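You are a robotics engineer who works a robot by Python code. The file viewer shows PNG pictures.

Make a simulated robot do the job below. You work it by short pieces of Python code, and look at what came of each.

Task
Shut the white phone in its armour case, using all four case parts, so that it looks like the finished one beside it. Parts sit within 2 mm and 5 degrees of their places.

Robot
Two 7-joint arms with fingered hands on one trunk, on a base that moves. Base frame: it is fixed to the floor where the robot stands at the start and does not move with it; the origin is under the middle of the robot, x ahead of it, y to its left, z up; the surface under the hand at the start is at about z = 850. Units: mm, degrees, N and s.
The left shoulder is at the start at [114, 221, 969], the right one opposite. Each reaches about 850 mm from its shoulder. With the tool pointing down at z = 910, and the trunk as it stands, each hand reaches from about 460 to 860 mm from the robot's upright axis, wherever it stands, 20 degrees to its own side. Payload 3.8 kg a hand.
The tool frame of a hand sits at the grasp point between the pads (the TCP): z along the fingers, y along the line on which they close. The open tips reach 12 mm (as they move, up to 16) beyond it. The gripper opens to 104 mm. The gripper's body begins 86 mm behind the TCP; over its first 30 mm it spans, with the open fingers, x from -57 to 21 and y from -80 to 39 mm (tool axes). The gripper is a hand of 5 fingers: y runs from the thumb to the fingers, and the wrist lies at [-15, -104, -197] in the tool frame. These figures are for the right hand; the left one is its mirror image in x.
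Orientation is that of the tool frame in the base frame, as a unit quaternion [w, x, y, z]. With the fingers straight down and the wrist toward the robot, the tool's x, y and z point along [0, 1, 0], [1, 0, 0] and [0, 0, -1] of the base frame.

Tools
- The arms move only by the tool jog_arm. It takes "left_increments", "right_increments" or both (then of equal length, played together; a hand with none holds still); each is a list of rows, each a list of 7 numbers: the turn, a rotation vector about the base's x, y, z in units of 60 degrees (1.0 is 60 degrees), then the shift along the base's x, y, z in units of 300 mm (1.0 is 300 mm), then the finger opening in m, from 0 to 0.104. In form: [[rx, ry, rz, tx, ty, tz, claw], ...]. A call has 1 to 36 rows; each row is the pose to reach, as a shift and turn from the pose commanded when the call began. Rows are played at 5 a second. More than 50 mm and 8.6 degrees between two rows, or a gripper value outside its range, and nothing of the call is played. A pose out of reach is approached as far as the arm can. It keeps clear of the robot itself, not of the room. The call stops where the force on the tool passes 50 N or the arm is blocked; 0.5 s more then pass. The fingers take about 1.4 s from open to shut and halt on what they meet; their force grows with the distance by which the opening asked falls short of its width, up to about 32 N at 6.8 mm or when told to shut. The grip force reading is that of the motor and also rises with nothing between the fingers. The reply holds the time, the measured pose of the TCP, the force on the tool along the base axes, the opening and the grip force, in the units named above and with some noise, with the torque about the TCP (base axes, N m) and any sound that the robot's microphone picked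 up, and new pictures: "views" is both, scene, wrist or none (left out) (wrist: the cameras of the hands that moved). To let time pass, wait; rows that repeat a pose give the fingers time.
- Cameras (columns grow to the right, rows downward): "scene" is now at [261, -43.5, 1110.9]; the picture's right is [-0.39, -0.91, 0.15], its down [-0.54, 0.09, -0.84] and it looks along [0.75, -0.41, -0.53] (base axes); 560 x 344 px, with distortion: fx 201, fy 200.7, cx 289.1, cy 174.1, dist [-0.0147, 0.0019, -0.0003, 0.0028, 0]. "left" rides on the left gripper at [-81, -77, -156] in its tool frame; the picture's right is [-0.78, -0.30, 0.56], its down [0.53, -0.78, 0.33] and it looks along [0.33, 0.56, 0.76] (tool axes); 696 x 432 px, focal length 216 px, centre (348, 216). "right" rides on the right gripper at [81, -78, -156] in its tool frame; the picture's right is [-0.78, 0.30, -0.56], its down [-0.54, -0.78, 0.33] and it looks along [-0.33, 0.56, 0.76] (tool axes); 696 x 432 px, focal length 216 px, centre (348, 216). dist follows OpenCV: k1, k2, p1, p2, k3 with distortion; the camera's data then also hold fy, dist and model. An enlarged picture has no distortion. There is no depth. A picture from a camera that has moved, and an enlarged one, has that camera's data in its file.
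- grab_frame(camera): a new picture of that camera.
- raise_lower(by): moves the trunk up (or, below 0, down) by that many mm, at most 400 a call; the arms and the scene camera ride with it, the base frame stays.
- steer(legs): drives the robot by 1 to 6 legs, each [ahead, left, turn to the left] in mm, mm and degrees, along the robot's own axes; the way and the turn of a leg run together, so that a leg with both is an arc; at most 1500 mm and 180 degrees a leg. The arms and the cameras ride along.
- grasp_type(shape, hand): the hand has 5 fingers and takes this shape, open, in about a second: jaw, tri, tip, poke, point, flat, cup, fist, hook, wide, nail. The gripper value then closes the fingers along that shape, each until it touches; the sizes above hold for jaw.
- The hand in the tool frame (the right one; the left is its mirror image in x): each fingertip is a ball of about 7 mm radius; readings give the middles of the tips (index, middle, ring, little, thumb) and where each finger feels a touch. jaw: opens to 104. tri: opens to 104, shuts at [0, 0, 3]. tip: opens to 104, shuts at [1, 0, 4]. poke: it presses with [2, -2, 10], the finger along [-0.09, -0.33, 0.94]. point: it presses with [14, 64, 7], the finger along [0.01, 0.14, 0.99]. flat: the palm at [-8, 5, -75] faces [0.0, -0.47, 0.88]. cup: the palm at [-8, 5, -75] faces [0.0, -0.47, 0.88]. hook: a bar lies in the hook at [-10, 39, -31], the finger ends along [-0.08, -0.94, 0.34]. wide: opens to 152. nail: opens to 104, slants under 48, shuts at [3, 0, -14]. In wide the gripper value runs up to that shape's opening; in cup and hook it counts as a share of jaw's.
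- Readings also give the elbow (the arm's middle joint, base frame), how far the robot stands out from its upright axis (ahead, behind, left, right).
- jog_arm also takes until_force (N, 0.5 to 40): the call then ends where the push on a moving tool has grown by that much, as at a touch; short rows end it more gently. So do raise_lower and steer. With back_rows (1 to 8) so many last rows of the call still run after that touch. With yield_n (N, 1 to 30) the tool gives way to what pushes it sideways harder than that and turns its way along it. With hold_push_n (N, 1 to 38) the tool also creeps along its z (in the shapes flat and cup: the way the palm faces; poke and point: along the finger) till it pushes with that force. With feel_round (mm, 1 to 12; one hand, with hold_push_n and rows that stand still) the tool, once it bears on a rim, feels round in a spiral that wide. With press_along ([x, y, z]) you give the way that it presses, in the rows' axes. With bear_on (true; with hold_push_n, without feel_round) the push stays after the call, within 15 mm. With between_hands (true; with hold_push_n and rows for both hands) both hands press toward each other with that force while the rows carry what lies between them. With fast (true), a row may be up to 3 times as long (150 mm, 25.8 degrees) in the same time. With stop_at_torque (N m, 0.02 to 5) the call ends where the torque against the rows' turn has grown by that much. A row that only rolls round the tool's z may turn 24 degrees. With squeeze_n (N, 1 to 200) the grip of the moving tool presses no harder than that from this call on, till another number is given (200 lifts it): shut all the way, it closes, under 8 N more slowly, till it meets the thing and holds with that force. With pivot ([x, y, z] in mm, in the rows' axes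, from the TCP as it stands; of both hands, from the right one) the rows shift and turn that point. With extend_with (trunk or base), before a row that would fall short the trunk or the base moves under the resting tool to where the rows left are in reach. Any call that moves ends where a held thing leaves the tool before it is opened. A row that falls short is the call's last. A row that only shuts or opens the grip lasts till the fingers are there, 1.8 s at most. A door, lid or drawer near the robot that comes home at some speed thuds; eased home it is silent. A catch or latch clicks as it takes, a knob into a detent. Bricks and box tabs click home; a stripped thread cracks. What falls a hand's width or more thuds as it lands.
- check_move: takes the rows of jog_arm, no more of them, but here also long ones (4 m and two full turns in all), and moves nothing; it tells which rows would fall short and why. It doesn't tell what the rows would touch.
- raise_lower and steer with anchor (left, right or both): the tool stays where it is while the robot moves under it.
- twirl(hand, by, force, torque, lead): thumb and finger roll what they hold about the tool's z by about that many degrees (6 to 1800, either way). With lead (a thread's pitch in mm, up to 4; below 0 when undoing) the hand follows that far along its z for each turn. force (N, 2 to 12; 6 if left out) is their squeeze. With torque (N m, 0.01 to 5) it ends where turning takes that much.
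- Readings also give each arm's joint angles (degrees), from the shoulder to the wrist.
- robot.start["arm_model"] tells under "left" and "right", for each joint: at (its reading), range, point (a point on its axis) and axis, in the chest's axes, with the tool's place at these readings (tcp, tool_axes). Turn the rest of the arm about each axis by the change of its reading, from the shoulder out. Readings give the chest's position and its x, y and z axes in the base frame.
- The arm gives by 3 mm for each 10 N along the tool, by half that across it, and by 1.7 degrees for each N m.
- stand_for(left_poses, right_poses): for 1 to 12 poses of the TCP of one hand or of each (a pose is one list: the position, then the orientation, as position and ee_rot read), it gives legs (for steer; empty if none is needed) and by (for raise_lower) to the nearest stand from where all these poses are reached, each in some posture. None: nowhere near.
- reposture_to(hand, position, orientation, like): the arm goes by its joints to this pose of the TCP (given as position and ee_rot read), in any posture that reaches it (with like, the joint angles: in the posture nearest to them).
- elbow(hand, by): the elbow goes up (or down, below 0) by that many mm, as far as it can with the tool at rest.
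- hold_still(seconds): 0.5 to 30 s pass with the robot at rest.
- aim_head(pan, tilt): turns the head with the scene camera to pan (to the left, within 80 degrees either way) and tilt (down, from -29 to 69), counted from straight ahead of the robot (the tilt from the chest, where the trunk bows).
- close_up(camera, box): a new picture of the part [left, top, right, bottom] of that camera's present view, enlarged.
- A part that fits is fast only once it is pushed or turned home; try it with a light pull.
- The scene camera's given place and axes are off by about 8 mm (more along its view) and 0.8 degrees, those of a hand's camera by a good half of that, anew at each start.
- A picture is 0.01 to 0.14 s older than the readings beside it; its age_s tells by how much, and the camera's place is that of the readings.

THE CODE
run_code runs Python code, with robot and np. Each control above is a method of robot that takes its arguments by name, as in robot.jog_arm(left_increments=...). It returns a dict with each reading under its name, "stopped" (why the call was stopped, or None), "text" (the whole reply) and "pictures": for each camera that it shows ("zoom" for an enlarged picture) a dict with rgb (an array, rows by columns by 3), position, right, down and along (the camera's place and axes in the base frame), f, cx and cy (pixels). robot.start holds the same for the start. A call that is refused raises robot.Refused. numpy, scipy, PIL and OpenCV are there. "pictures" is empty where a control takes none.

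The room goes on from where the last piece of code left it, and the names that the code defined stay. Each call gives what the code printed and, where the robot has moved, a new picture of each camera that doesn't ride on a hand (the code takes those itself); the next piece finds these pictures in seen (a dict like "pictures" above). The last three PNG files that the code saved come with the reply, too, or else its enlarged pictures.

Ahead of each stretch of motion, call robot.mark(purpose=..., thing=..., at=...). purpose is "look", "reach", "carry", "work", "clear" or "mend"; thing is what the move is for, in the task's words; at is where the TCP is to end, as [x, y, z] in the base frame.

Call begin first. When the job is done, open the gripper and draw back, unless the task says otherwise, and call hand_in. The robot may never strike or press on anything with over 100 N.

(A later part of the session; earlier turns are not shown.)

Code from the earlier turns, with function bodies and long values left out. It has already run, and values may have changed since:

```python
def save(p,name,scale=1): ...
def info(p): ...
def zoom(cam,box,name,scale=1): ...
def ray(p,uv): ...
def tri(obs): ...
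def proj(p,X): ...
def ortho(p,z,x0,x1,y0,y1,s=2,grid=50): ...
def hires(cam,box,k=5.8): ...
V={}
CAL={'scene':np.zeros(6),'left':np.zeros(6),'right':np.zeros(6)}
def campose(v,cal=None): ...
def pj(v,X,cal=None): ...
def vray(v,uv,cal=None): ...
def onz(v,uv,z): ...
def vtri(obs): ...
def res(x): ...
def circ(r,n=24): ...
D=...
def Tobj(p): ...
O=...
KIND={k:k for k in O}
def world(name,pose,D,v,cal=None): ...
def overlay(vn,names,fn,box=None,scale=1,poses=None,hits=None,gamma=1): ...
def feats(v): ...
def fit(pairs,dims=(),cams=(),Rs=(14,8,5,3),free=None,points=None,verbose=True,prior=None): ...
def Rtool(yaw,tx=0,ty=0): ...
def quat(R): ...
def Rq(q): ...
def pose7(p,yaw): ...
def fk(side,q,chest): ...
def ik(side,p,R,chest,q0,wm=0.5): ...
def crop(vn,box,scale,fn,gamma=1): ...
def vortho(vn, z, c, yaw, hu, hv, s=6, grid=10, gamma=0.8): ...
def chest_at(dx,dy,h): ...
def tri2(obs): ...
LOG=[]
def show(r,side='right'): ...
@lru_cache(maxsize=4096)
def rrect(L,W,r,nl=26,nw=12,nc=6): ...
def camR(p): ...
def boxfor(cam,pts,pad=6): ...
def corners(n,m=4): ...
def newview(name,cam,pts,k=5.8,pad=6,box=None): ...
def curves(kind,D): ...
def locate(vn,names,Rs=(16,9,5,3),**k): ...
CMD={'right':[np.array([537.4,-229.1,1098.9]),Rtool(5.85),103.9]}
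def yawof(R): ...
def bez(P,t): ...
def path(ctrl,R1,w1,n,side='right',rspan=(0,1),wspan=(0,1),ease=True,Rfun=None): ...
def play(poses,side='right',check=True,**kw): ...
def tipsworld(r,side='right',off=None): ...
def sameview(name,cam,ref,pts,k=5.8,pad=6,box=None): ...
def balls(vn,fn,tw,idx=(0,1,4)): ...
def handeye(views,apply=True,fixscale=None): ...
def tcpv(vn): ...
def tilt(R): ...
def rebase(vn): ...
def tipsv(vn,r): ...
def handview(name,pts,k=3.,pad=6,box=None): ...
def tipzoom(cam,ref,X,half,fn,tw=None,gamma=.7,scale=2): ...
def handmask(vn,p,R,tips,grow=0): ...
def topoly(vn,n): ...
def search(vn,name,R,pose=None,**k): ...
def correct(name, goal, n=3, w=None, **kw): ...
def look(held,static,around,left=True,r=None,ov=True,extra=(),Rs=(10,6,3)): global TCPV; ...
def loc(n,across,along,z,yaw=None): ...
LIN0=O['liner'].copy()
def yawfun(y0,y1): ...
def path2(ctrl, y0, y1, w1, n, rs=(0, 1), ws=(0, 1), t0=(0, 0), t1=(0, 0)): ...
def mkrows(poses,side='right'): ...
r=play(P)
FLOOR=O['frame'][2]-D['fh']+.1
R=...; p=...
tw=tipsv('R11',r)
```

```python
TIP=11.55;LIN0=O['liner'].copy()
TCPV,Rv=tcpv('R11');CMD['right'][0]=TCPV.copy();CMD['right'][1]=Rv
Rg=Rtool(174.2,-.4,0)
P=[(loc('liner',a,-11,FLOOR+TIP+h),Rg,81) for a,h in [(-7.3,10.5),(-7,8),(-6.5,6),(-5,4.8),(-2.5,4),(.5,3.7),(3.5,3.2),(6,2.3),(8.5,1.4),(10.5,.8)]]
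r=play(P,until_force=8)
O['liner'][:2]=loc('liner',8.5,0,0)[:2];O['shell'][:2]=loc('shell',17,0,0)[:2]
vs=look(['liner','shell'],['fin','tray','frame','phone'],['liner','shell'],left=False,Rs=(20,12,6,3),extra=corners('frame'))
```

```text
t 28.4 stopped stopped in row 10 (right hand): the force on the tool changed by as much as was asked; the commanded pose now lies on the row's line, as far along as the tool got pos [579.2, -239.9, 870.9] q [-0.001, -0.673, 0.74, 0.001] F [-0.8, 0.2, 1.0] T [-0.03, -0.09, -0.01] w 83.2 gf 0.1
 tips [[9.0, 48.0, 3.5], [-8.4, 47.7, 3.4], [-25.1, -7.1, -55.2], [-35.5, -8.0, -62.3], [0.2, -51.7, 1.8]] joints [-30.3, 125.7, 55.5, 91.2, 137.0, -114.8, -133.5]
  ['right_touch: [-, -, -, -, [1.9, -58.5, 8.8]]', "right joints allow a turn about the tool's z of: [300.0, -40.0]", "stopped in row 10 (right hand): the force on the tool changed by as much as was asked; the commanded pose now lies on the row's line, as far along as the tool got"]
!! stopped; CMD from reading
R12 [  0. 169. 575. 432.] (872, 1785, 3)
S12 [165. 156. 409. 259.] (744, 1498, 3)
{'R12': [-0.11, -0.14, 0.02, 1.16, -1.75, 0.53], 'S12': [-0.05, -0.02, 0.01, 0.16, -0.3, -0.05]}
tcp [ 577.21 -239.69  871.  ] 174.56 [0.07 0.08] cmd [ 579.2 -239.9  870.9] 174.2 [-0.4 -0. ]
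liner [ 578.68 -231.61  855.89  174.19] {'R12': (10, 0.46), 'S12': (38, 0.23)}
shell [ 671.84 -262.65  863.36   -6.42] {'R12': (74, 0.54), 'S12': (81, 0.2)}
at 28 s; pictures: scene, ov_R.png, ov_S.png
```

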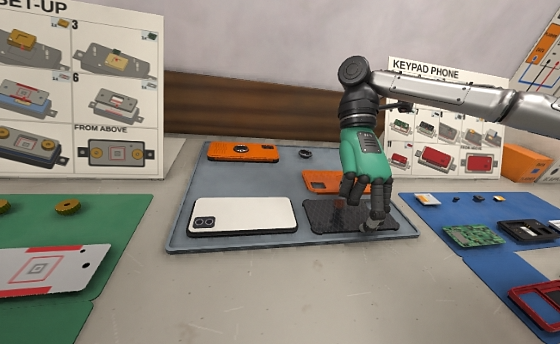

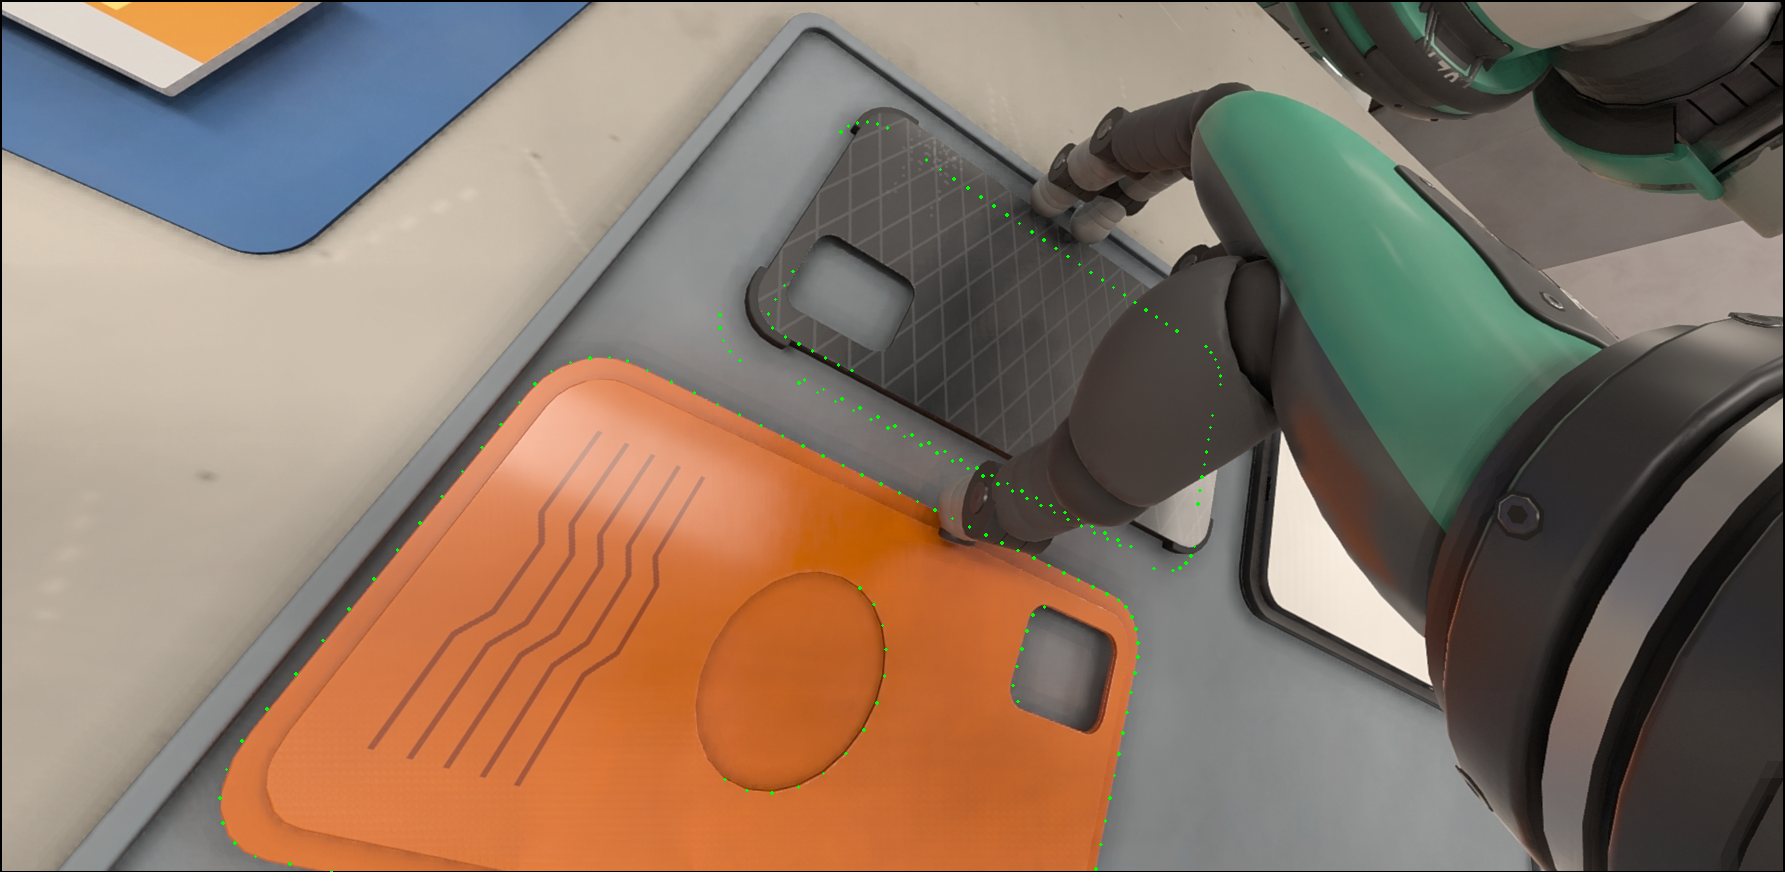

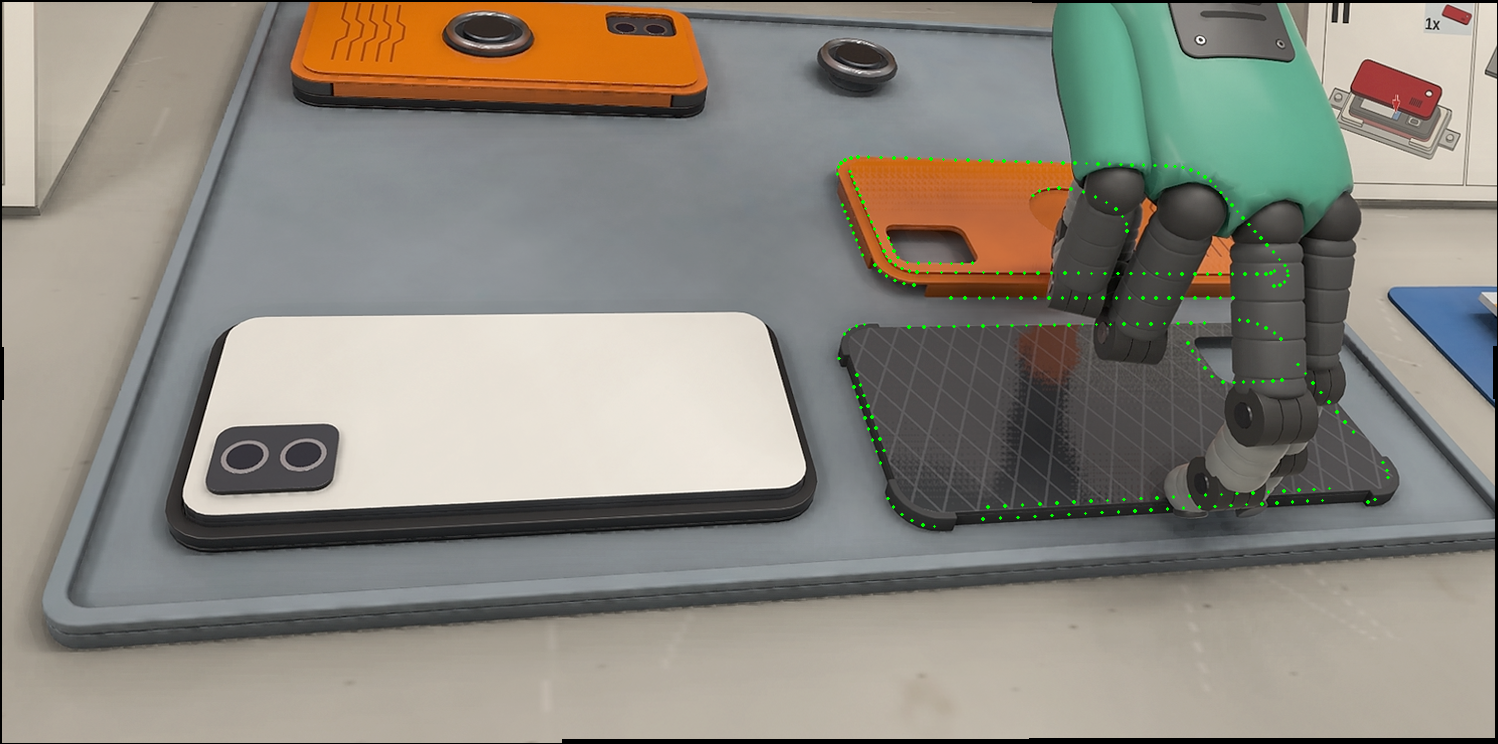

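```python
O['liner']=LIN0.copy();fit([(v,'liner') for v in vs],Rs=(8,5,3),free={'liner':[0,1,3]})
CMD['right'][0]=TCPV.copy()+[0,0,-.3];CMD['right'][1]=tcpv(vs[0])[1]
O['L0']=LIN0.copy();KIND['L0']='liner'
P=[(loc('L0',a,-10.5,FLOOR+TIP+h),Rg,77.5) for a,h in [(3,4.6),(1,4.4),(.3,3.5),(.3,2.7),(2.3,2.4),(4.3,1.9),(6,1.2),(7,.8)]]
del O['L0']
r=play(P,until_force=8)
vs=look(['shell'],['fin','tray','frame','phone'],['liner','shell'],left=False,Rs=(20,12,6,3),extra=corners('frame'),ov=False)
O['liner'][:2]=loc('liner',4,0,0)[:2]
fit([(v,'liner') for v in vs],Rs=(20,12,6,3),free={'liner':[0,1,3]})
for vn in vs: overlay(vn,['liner','shell'],'ov_'+vn[0]+'.png',gamma=.8)
```

```text
liner [ 573.24 -228.73  860.72  173.94] {'R12': (49, 0.46), 'S12': (73, 0.26)}
t 30.4 stopped None pos [581.6, -239.6, 866.4] q [-0.004, -0.67, 0.743, 0.006] F [-2.0, -0.6, 1.3] T [0.06, 0.0, -0.01] w 77.2 gf 0.0
 tips [[9.4, 46.4, 3.5], [-9.1, 45.3, 3.9], [-25.1, -7.1, -55.2], [-35.5, -8.0, -62.3], [0.2, -46.9, 2.9]] joints [-31.0, 125.9, 55.2, 90.6, 137.1, -114.5, -133.8]
  ['right_touch: [-, [-12.5, 47.4, 11.9], -, -, [4.3, -53.9, 4.8]]', "right joints allow a turn about the tool's z of: [300.0, -40.0]"]
R13 [ 19. 161. 590. 432.] (894, 1833, 3)
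S13 [165. 157. 412. 259.] (735, 1624, 3)
{'R13': [-0.26, -0.15, -0.11, 1.04, -1.23, 2.0], 'S13': [-0.03, -0.01, 0.0, 0.02, -0.15, 0.03]}
tcp [ 578.69 -240.08  865.89] 174.11 [-0.43 -0.02] cmd [ 579.38 -239.92  867.82] 174.2 [-0.4 -0. ]
shell [ 673.3  -262.66  863.5    -6.72] {'R13': (74, 0.62), 'S13': (81, 0.41)}
liner [ 580.18 -229.66  860.72  173.61] {'R13': (44, 0.4), 'S13': (64, 0.25)}
at 30 s; pictures: scene, ov_R.png, ov_S.png
```

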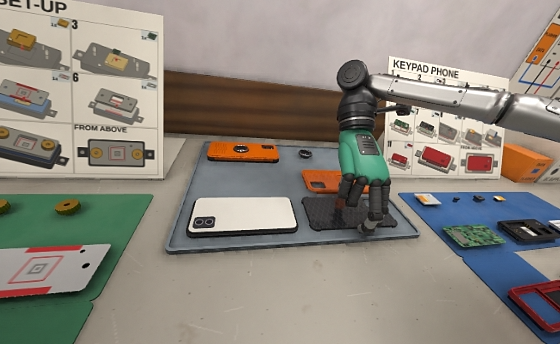

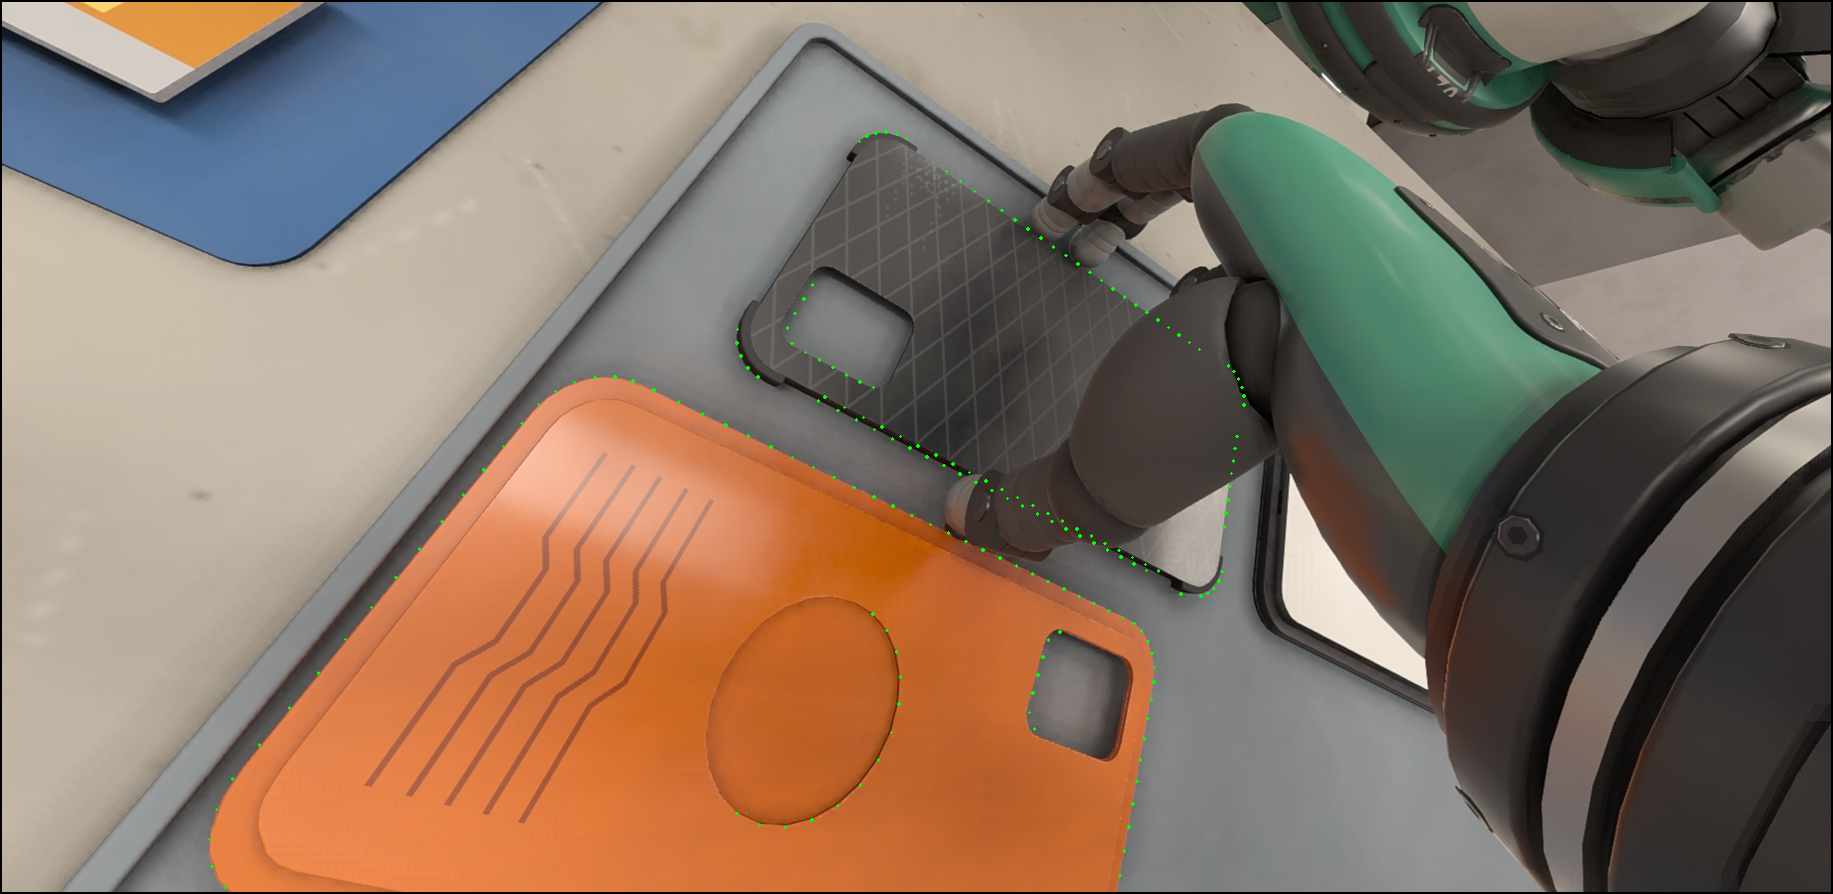

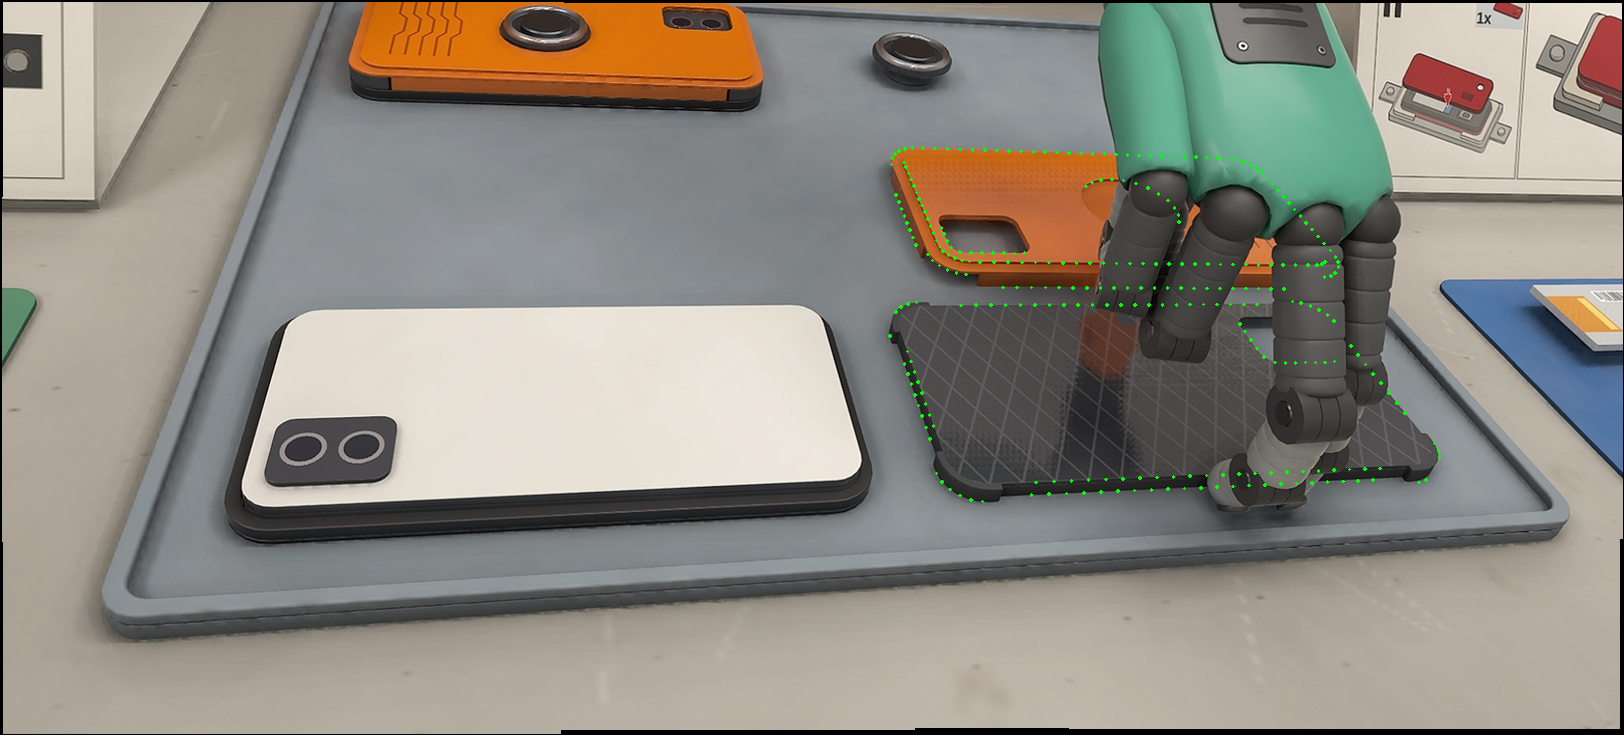

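```python
p0,R0_,w0=CMD['right']
r=play([(p0+[0,0,-.2],R0_,68),(p0+[0,0,-.2],R0_,68)],squeeze_n=10)
```

```text
t 31.5 stopped None pos [581.2, -241.1, 868.1] q [-0.002, -0.67, 0.742, 0.004] F [0.3, 0.1, 3.9] T [0.01, -0.05, 0.0] w 73.0 gf 5.0
 tips [[7.6, 42.8, 3.8], [-8.8, 43.3, 4.6], [-25.3, -5.7, -60.0], [-37.4, -7.6, -66.1], [-0.6, -42.8, 2.9]] joints [-30.9, 125.9, 55.3, 90.5, 137.1, -114.6, -133.7]
  ['right_touch: [[8.2, 39.0, 8.0], [-9.5, 38.8, 7.5], -, -, [0.0, -39.1, 7.6]]', "right joints allow a turn about the tool's z of: [300.0, -40.0]"]
at 32 s; pictures: scene
```

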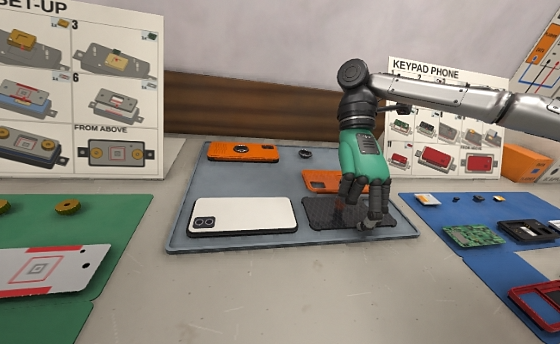

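```python
O['liner']=np.r_[O['liner'][:4],0,0]
vs=look(['shell','liner'],['fin','tray','frame','phone'],['liner','shell'],left=False,Rs=(8,5,3),extra=corners('frame'),ov=False)
locate(vs[0],['tray','shell','frame','phone'],Rs=(5,3));TCPV,Rv=tcpv(vs[0]);print(TCPV.round(2),yawof(Rv),tilt(Rv))
tw=tipsv(vs[0],r);print(tw.round(1))
for cam,ref,half,nm,c in [('scene',vs[1],20,'a',(tw[0]+tw[1])/2+[0,0,3]),('right',vs[0],40,'b',(tw[0]+tw[1])/2),('right',vs[0],45,'c',tw[4])]:
    v=tipzoom(cam,ref,c,half,nm+'.png',tw[[0,1,4]],scale=1.7)
```

```text
R14 [ 23. 166. 584. 432.] (882, 1815, 3)
S14 [165. 157. 409. 259.] (741, 1503, 3)
{'R14': [-0.23, -0.17, -0.15, 1.26, -1.52, 3.31], 'S14': [-0.04, -0.0, 0.01, -0.08, -0.24, 0.03]}
tcp [ 578.56 -240.18  866.8 ] 174.09 [-0.2  -0.02] cmd [ 579.38 -239.92  867.62] 174.2 [-0.4 -0. ]
shell [ 673.02 -262.55  863.77   -6.71] {'R14': (68, 0.78), 'S14': (80, 0.47)}
liner [ 580.82 -229.55  861.16  173.91   -0.06   -0.19] {'R14': (45, 0.83), 'S14': (67, 0.25)}
frame [598.73 -41.8  860.18  -5.82] {}
phone [598.33 -41.98 864.72  -5.76  -0.05  -0.01] {}
shell [ 673.02 -262.55  863.77   -6.71] {'R14': (78, 0.27)}
tray [ 695.99 -152.1   858.69   -5.78] {'R14': (59, 0.17)}
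R14 [-0.59 -0.11 -0.15  3.81  1.2  -1.92]
[ 578.71 -240.08  867.4 ] 174.10052309852557 [ 0.1  -0.03]
[[ 535.4 -243.2  863.5]
 [ 536.6 -226.9  862.7]
 [ 586.9 -215.5  927.4]
 [ 590.  -203.7  933.5]
 [ 621.4 -243.9  864.6]]
at 32 s; pictures: a.png, b.png, c.png
```

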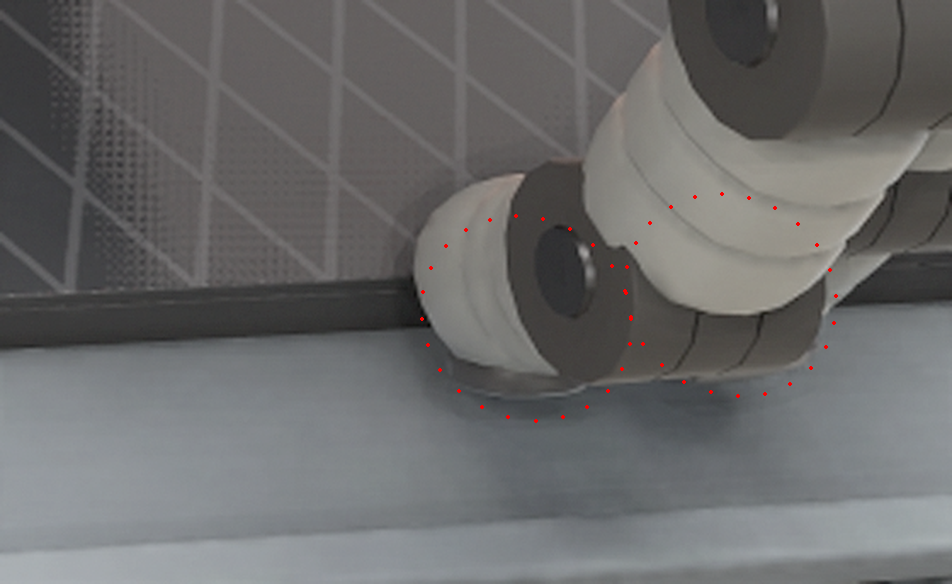

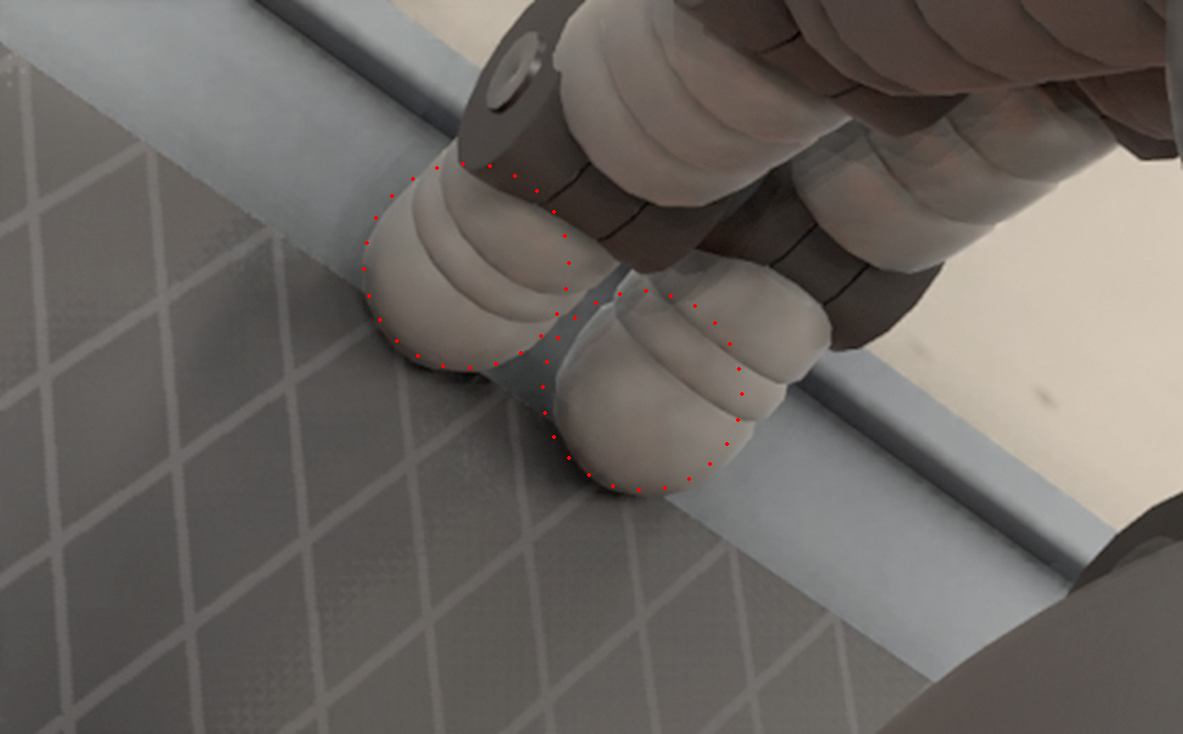

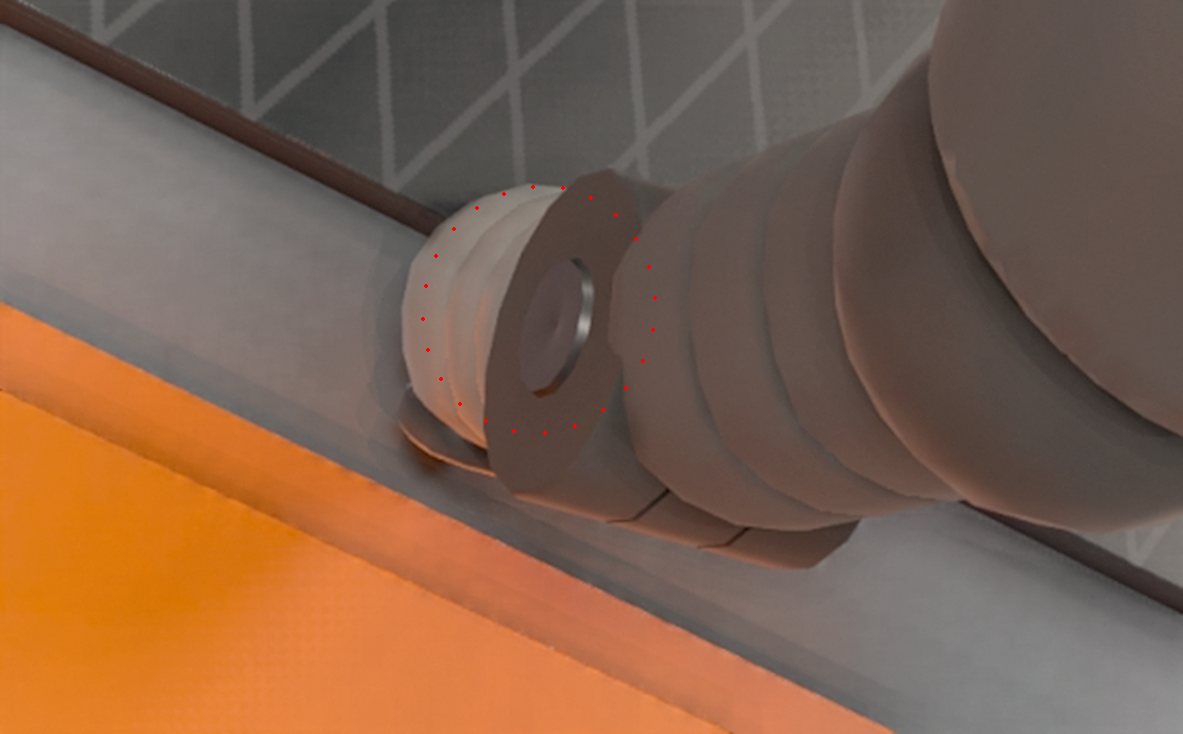

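```python
robot.mark(purpose='mend',thing='dark liner',at=[579,-240,867])
p0,R0_,w0=CMD['right'];Rg=Rtool(174.2,-.9,-1.5)
r=play([(p0,Rg,77.5)]*5,hold_push_n=6,squeeze_n=6)
r=play([(p0,Rg,68)]*2,hold_push_n=6,squeeze_n=6)
```

```text
t 32.6 stopped None pos [582.1, -238.8, 867.9] q [0.001, -0.669, 0.743, 0.014] F [-0.4, 0.1, 2.1] T [-0.01, -0.08, -0.01] w 75.7 gf 0.1
 tips [[8.1, 44.9, 3.6], [-8.5, 45.6, 4.1], [-25.3, -5.7, -60.0], [-37.4, -7.6, -66.1], [0.2, -46.1, 3.4]] joints [-31.2, 125.5, 55.4, 90.2, 137.6, -114.6, -134.4]
  ['right_touch: [-, -, -, -, [2.0, -46.2, 9.3]]', "right joints allow a turn about the tool's z of: [310.0, -40.0]"]
t 33.9 stopped None pos [581.9, -238.5, 867.7] q [0.001, -0.669, 0.743, 0.014] F [-0.6, -0.1, 7.4] T [-0.05, -0.07, 0.0] w 72.2 gf 5.1
 tips [[8.6, 42.5, 4.5], [-9.2, 42.6, 4.3], [-23.9, -6.8, -61.8], [-36.1, -6.8, -67.6], [0.2, -46.1, 3.4]] joints [-31.2, 125.5, 55.4, 90.2, 137.7, -114.5, -134.4]
  ['right_touch: [[8.9, 39.2, 7.1], [-9.1, 39.3, 8.5], -, -, [2.1, -44.5, 8.7]]', "right joints allow a turn about the tool's z of: [310.0, -40.0]"]
at 34 s; pictures: scene
```

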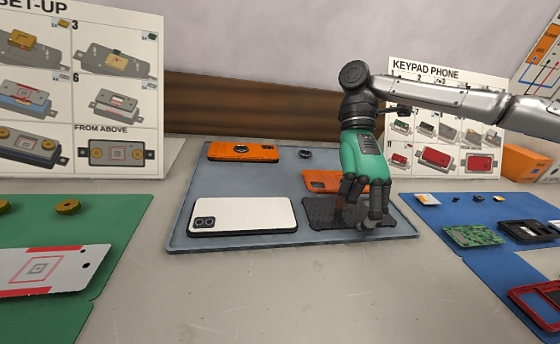

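```python
def tiplook(held,static):
    global vs,TCPV,Rv,tw
    r=LOG[-1]
    vs=look(held,static,['liner','shell'],left=False,Rs=(8,5,3),extra=corners('frame'),ov=False)
    locate(vs[0],['tray','shell'],Rs=(5,3),verbose=False);TCPV,Rv=tcpv(vs[0]);print(TCPV.round(2),yawof(Rv),tilt(Rv))
    tw=tipsv(vs[0],r);print(tw.round(1))
    for cam,ref,half,nm,c in [('scene',vs[1],20,'a',(tw[0]+tw[1])/2+[0,0,3]),('right',vs[0],40,'b',(tw[0]+tw[1])/2),('right',vs[0],45,'c',tw[4])]:
        v=tipzoom(cam,ref,c,half,nm+'.png',tw[[0,1,4]],scale=1.5)
tiplook(['shell','liner'],['fin','tray','frame','phone'])
```

```text
R15 [  4. 164. 580. 432.] (884, 1800, 3)
S15 [165. 157. 409. 259.] (741, 1503, 3)
{'R15': [-0.18, -0.13, -0.11, 0.75, -1.6, 0.25], 'S15': [-0.03, 0.0, 0.01, -0.1, -0.16, 0.05]}
tcp [ 578.61 -239.95  866.66] 174.01 [-0.75 -1.23] cmd [ 579.38 -239.92  867.62] 174.21 [-0.9 -1.5]
shell [ 673.5  -262.63  863.6    -6.59] {'R15': (74, 0.25), 'S15': (82, 0.27)}
liner [ 580.55 -229.41  860.98  174.09    0.01    0.04] {'R15': (45, 0.43), 'S15': (65, 0.21)}
[ 578.63 -239.95  866.68] 174.0064431516671 [-0.78 -1.24]
[[ 535.4 -244.   862.6]
 [ 537.2 -226.3  863.2]
 [ 588.6 -218.3  928.9]
 [ 589.9 -206.3  934.9]
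 [ 624.4 -244.9  862.7]]
at 34 s; pictures: a.png, b.png, c.png
```

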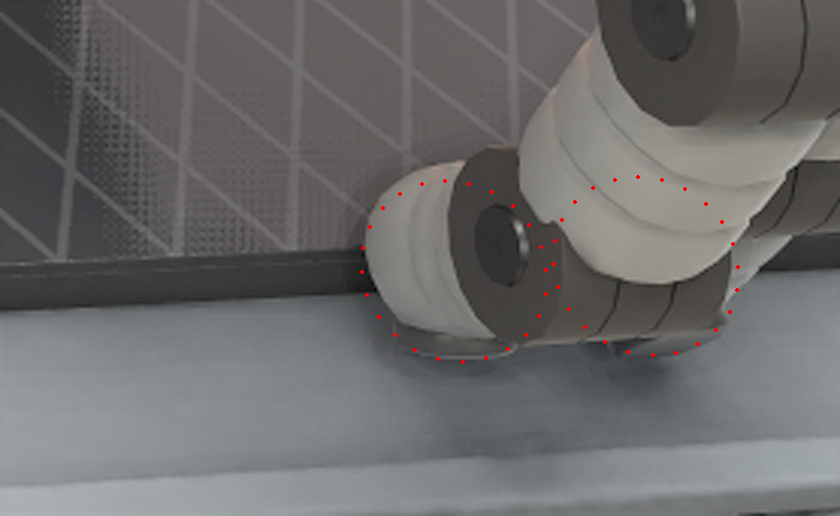

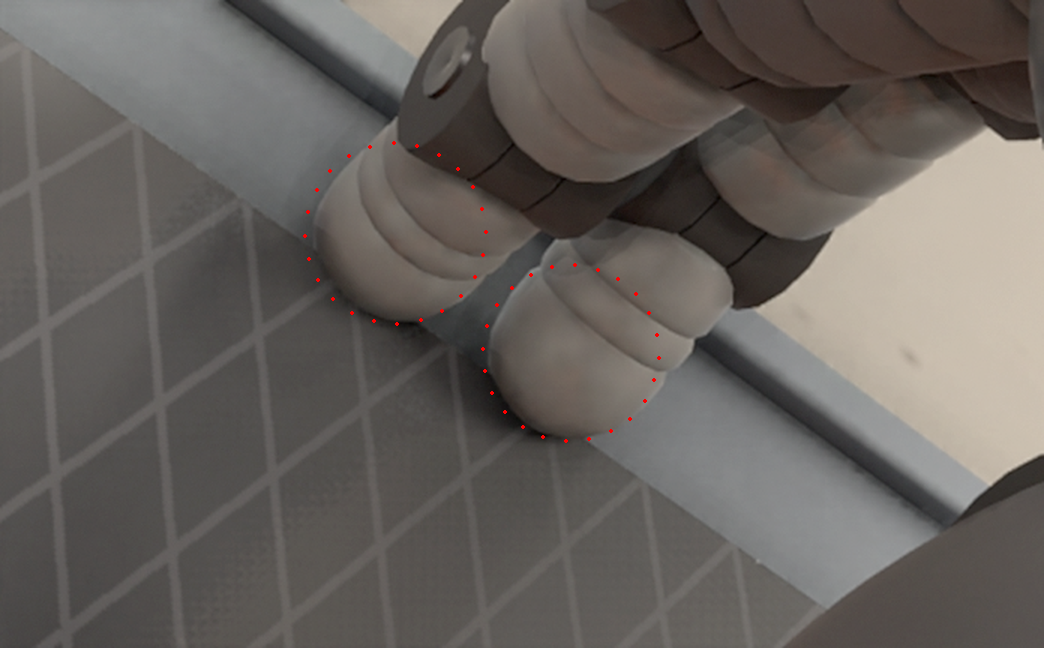

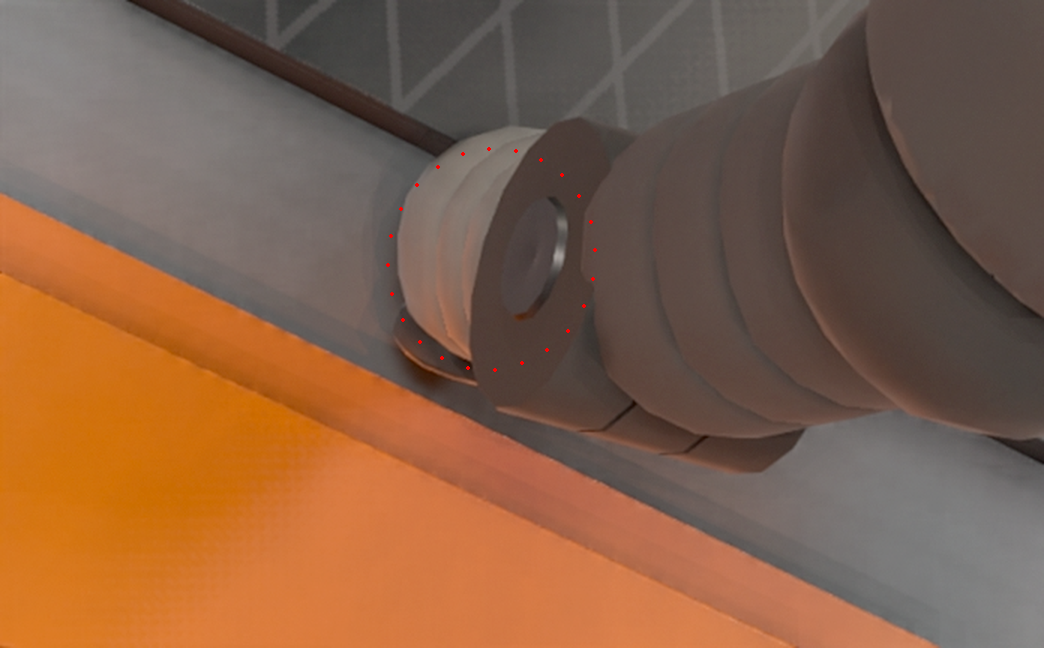

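```python
robot.mark(purpose='carry',thing='dark liner',at=[598,-32,873])
p0,R0_,w0=CMD['right']
r=play([(p0+[0,0,z],R0_,68) for z in (2,4.5,7.5,10)])
O['liner'][2]+=7
tiplook(['liner'],['fin','tray','frame','phone','shell'])
for vn in vs: overlay(vn,['liner'],'ov_'+vn[0]+'.png',gamma=.8)
```

```text
t 35.3 stopped stopped in row 4 (right hand): the held thing left the tool; the commanded pose is now the measured one pos [581.6, -240.3, 873.4] q [0.0, -0.67, 0.743, 0.015] F [-0.5, -1.5, 0.1] T [0.01, -0.01, 0.0] w 66.5 gf 0.0
 tips [[8.9, 41.1, 3.9], [-9.0, 41.4, 4.1], [-24.7, -7.0, -56.0], [-36.9, -8.1, -61.7], [0.0, -41.4, 3.6]] joints [-30.7, 125.9, 55.6, 89.5, 138.3, -115.6, -134.3]
  ["right joints allow a turn about the tool's z of: [310.0, -40.0]", 'stopped in row 4 (right hand): the held thing left the tool; the commanded pose is now the measured one']
!! stopped; CMD from reading
R16 [ 20. 165. 568. 432.] (884, 1779, 3)
S16 [165. 157. 411. 259.] (743, 1515, 3)
{'R16': [-0.25, -0.13, -0.14, 1.04, -1.68, 1.08], 'S16': [-0.05, -0.01, 0.01, 0.05, -0.35, -0.04]}
tcp [ 579.35 -240.47  873.75] 174.08 [-1.02 -1.25] cmd [ 581.6 -240.3  873.4] 174.21 [-0.9 -1.5]
liner [ 581.81 -229.98  866.5   173.27    3.61    1.15] {'R16': (45, 0.53), 'S16': (21, 0.94)}
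[ 579.35 -240.48  873.76] 174.07655409106206 [-1.02 -1.26]
[[ 537.5 -245.   870.4]
 [ 539.1 -227.2  870.6]
 [ 589.7 -218.   930.2]
 [ 592.2 -206.1  936.1]
 [ 620.5 -244.7  869.4]]
at 35 s; pictures: scene, c.png, ov_R.png, ov_S.png
```

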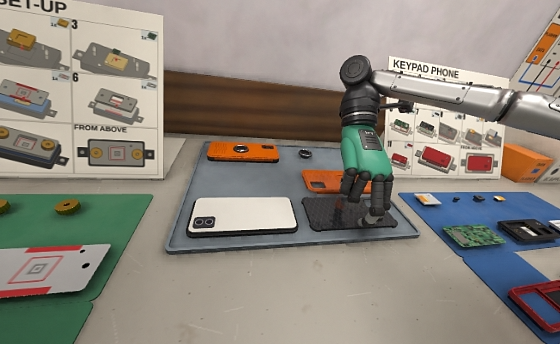

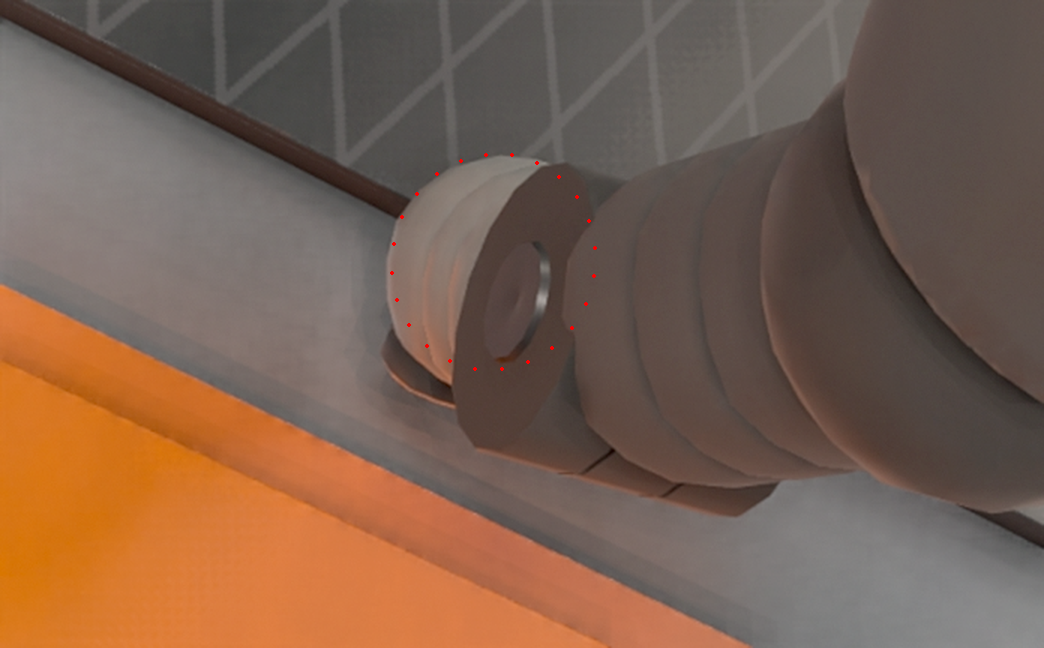

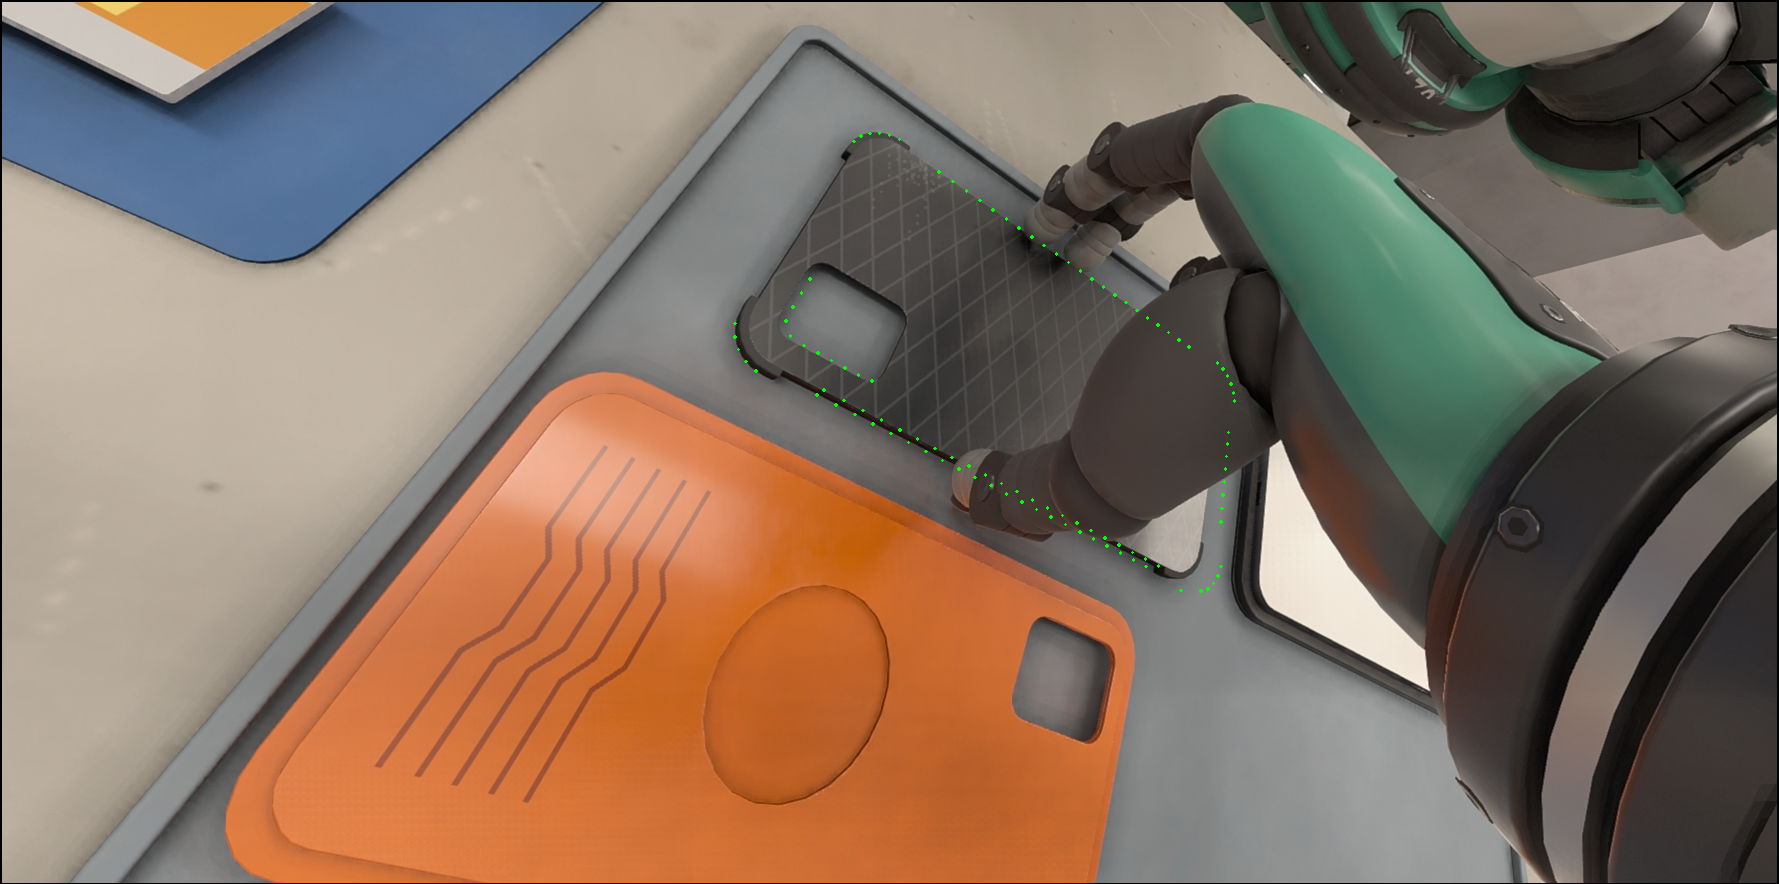

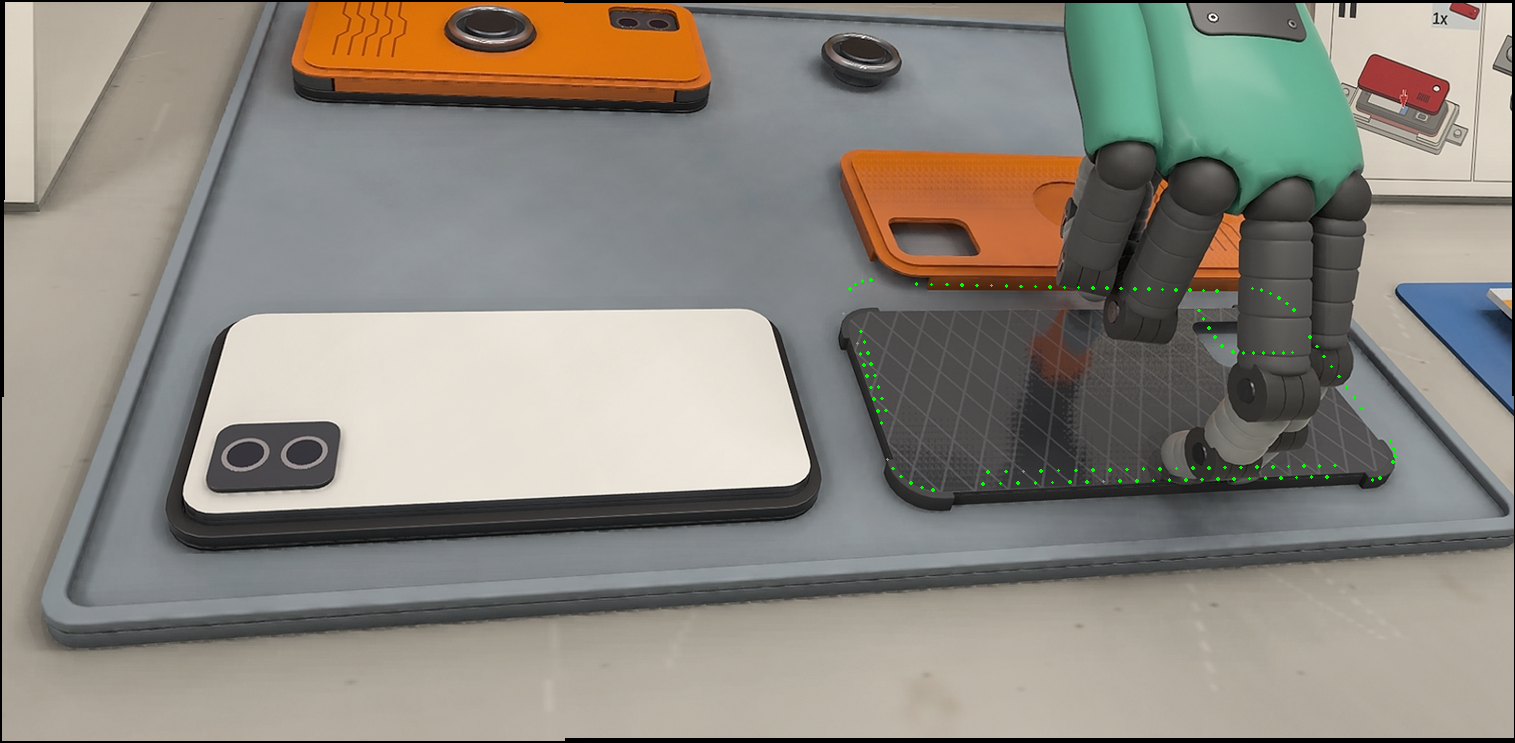

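```python
O['liner']=np.array([580.6,-229.5,860.72,174.1])
locate(vs[0],['tray','shell','liner'],Rs=(8,5,3),verbose=False)
fit([(v,'liner') for v in vs],Rs=(8,5,3),free={'liner':[0,1,3]});fit([(v,'shell') for v in vs],Rs=(5,3),free={'shell':[0,1,3]})
TCPV,Rv=tcpv(vs[0]);print(TCPV.round(2),yawof(Rv),tilt(Rv))
CMD['right']=[(TCPV+np.array(r['right_position']))/2,Rv,66.5]
lp=np.mean([x['left_position'] for x in LOG[-8:]],0);print(lp,[x['left_ee_rot'] for x in LOG[-2:]],LOG[-1]['left_joint angles'])
CMD['left']=[lp,Rq(LOG[-1]['left_ee_rot']),103.9]
PT=np.array([-14,63,0.])
ch=(np.array(r['chest position']),np.array(r['chest axes']).T)
for yaw in(-60,-80,-96):
    Rl=Rtool(yaw,-4,0)
    tips=[loc('liner',0,92.5,FLOOR+30),loc('liner',0,92.5,FLOOR+7.5),loc('liner',0,60,FLOOR+7.5),loc('liner',0,60,FLOOR+28)]
    print(yaw,Rl@np.array([-.01,.14,.99]),robot.check_move(left_increments=mkrows([(t-Rl@PT,Rl,104) for t in tips],'left'))['text'].split('\n')[0])
    q,e,m=ik('left',tips[2]-Rl@PT,Rl,ch,np.array(r['left_joint angles'],float));print(q.round(),round(e,1),round(m),fk('left',q,ch)[2][[3,5]].round())
for al in(-27.7,-20):
  for ty in(-1.5,-7):
    print(al,ty,robot.check_move(right_increments=mkrows([(loc('liner',0,al,874.5),Rtool(174.2,-.3,ty),88)]))['text'].split('\n')[0])
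```

```text
liner [ 579.55 -229.43  860.72  173.84] {'R16': (47, 0.48), 'S16': (73, 0.25)}
shell [ 673.51 -262.63  863.6    -6.57] {'R16': (83, 0.26), 'S16': (83, 0.25)}
[ 579.34 -240.47  873.72] 174.07651360580834 [-0.99 -1.23]
[ 632.0875  178.85   1124.9625] [[0.0, 0.67, 0.743, 0.0], [0.0, 0.67, 0.743, 0.0]] [133.6, 27.1, -54.9, 83.6, 71.8, -115.4, 48.2]
-60 [ 0.09569868 -0.18575498 -0.9778225 ] every row is in reach
[111.  15. -76. 104.  75. -66.  26.] 0.0 38 [[ 459.  315.  970.]
 [ 520.    1. 1048.]]
-80 [ 0.0263954  -0.20728346 -0.9778225 ] every row is in reach
[106.  12. -71.  92.  90. -67.  -8.] 0.0 35 [[ 461.  303.  950.]
 [ 583.   13. 1048.]]
-96 [-0.03176218 -0.20652921 -0.9778225 ] every row is in reach
[105.   6. -68.  78. 100. -75. -32.] 0.0 29 [[ 466.  271.  944.]
 [ 633.    7. 1048.]]
-27.7 -1.5 every row is in reach
-27.7 -7 every row is in reach
-20 -1.5 every row is in reach
-20 -7 every row is in reach
at 35 s; pictures: scene
```

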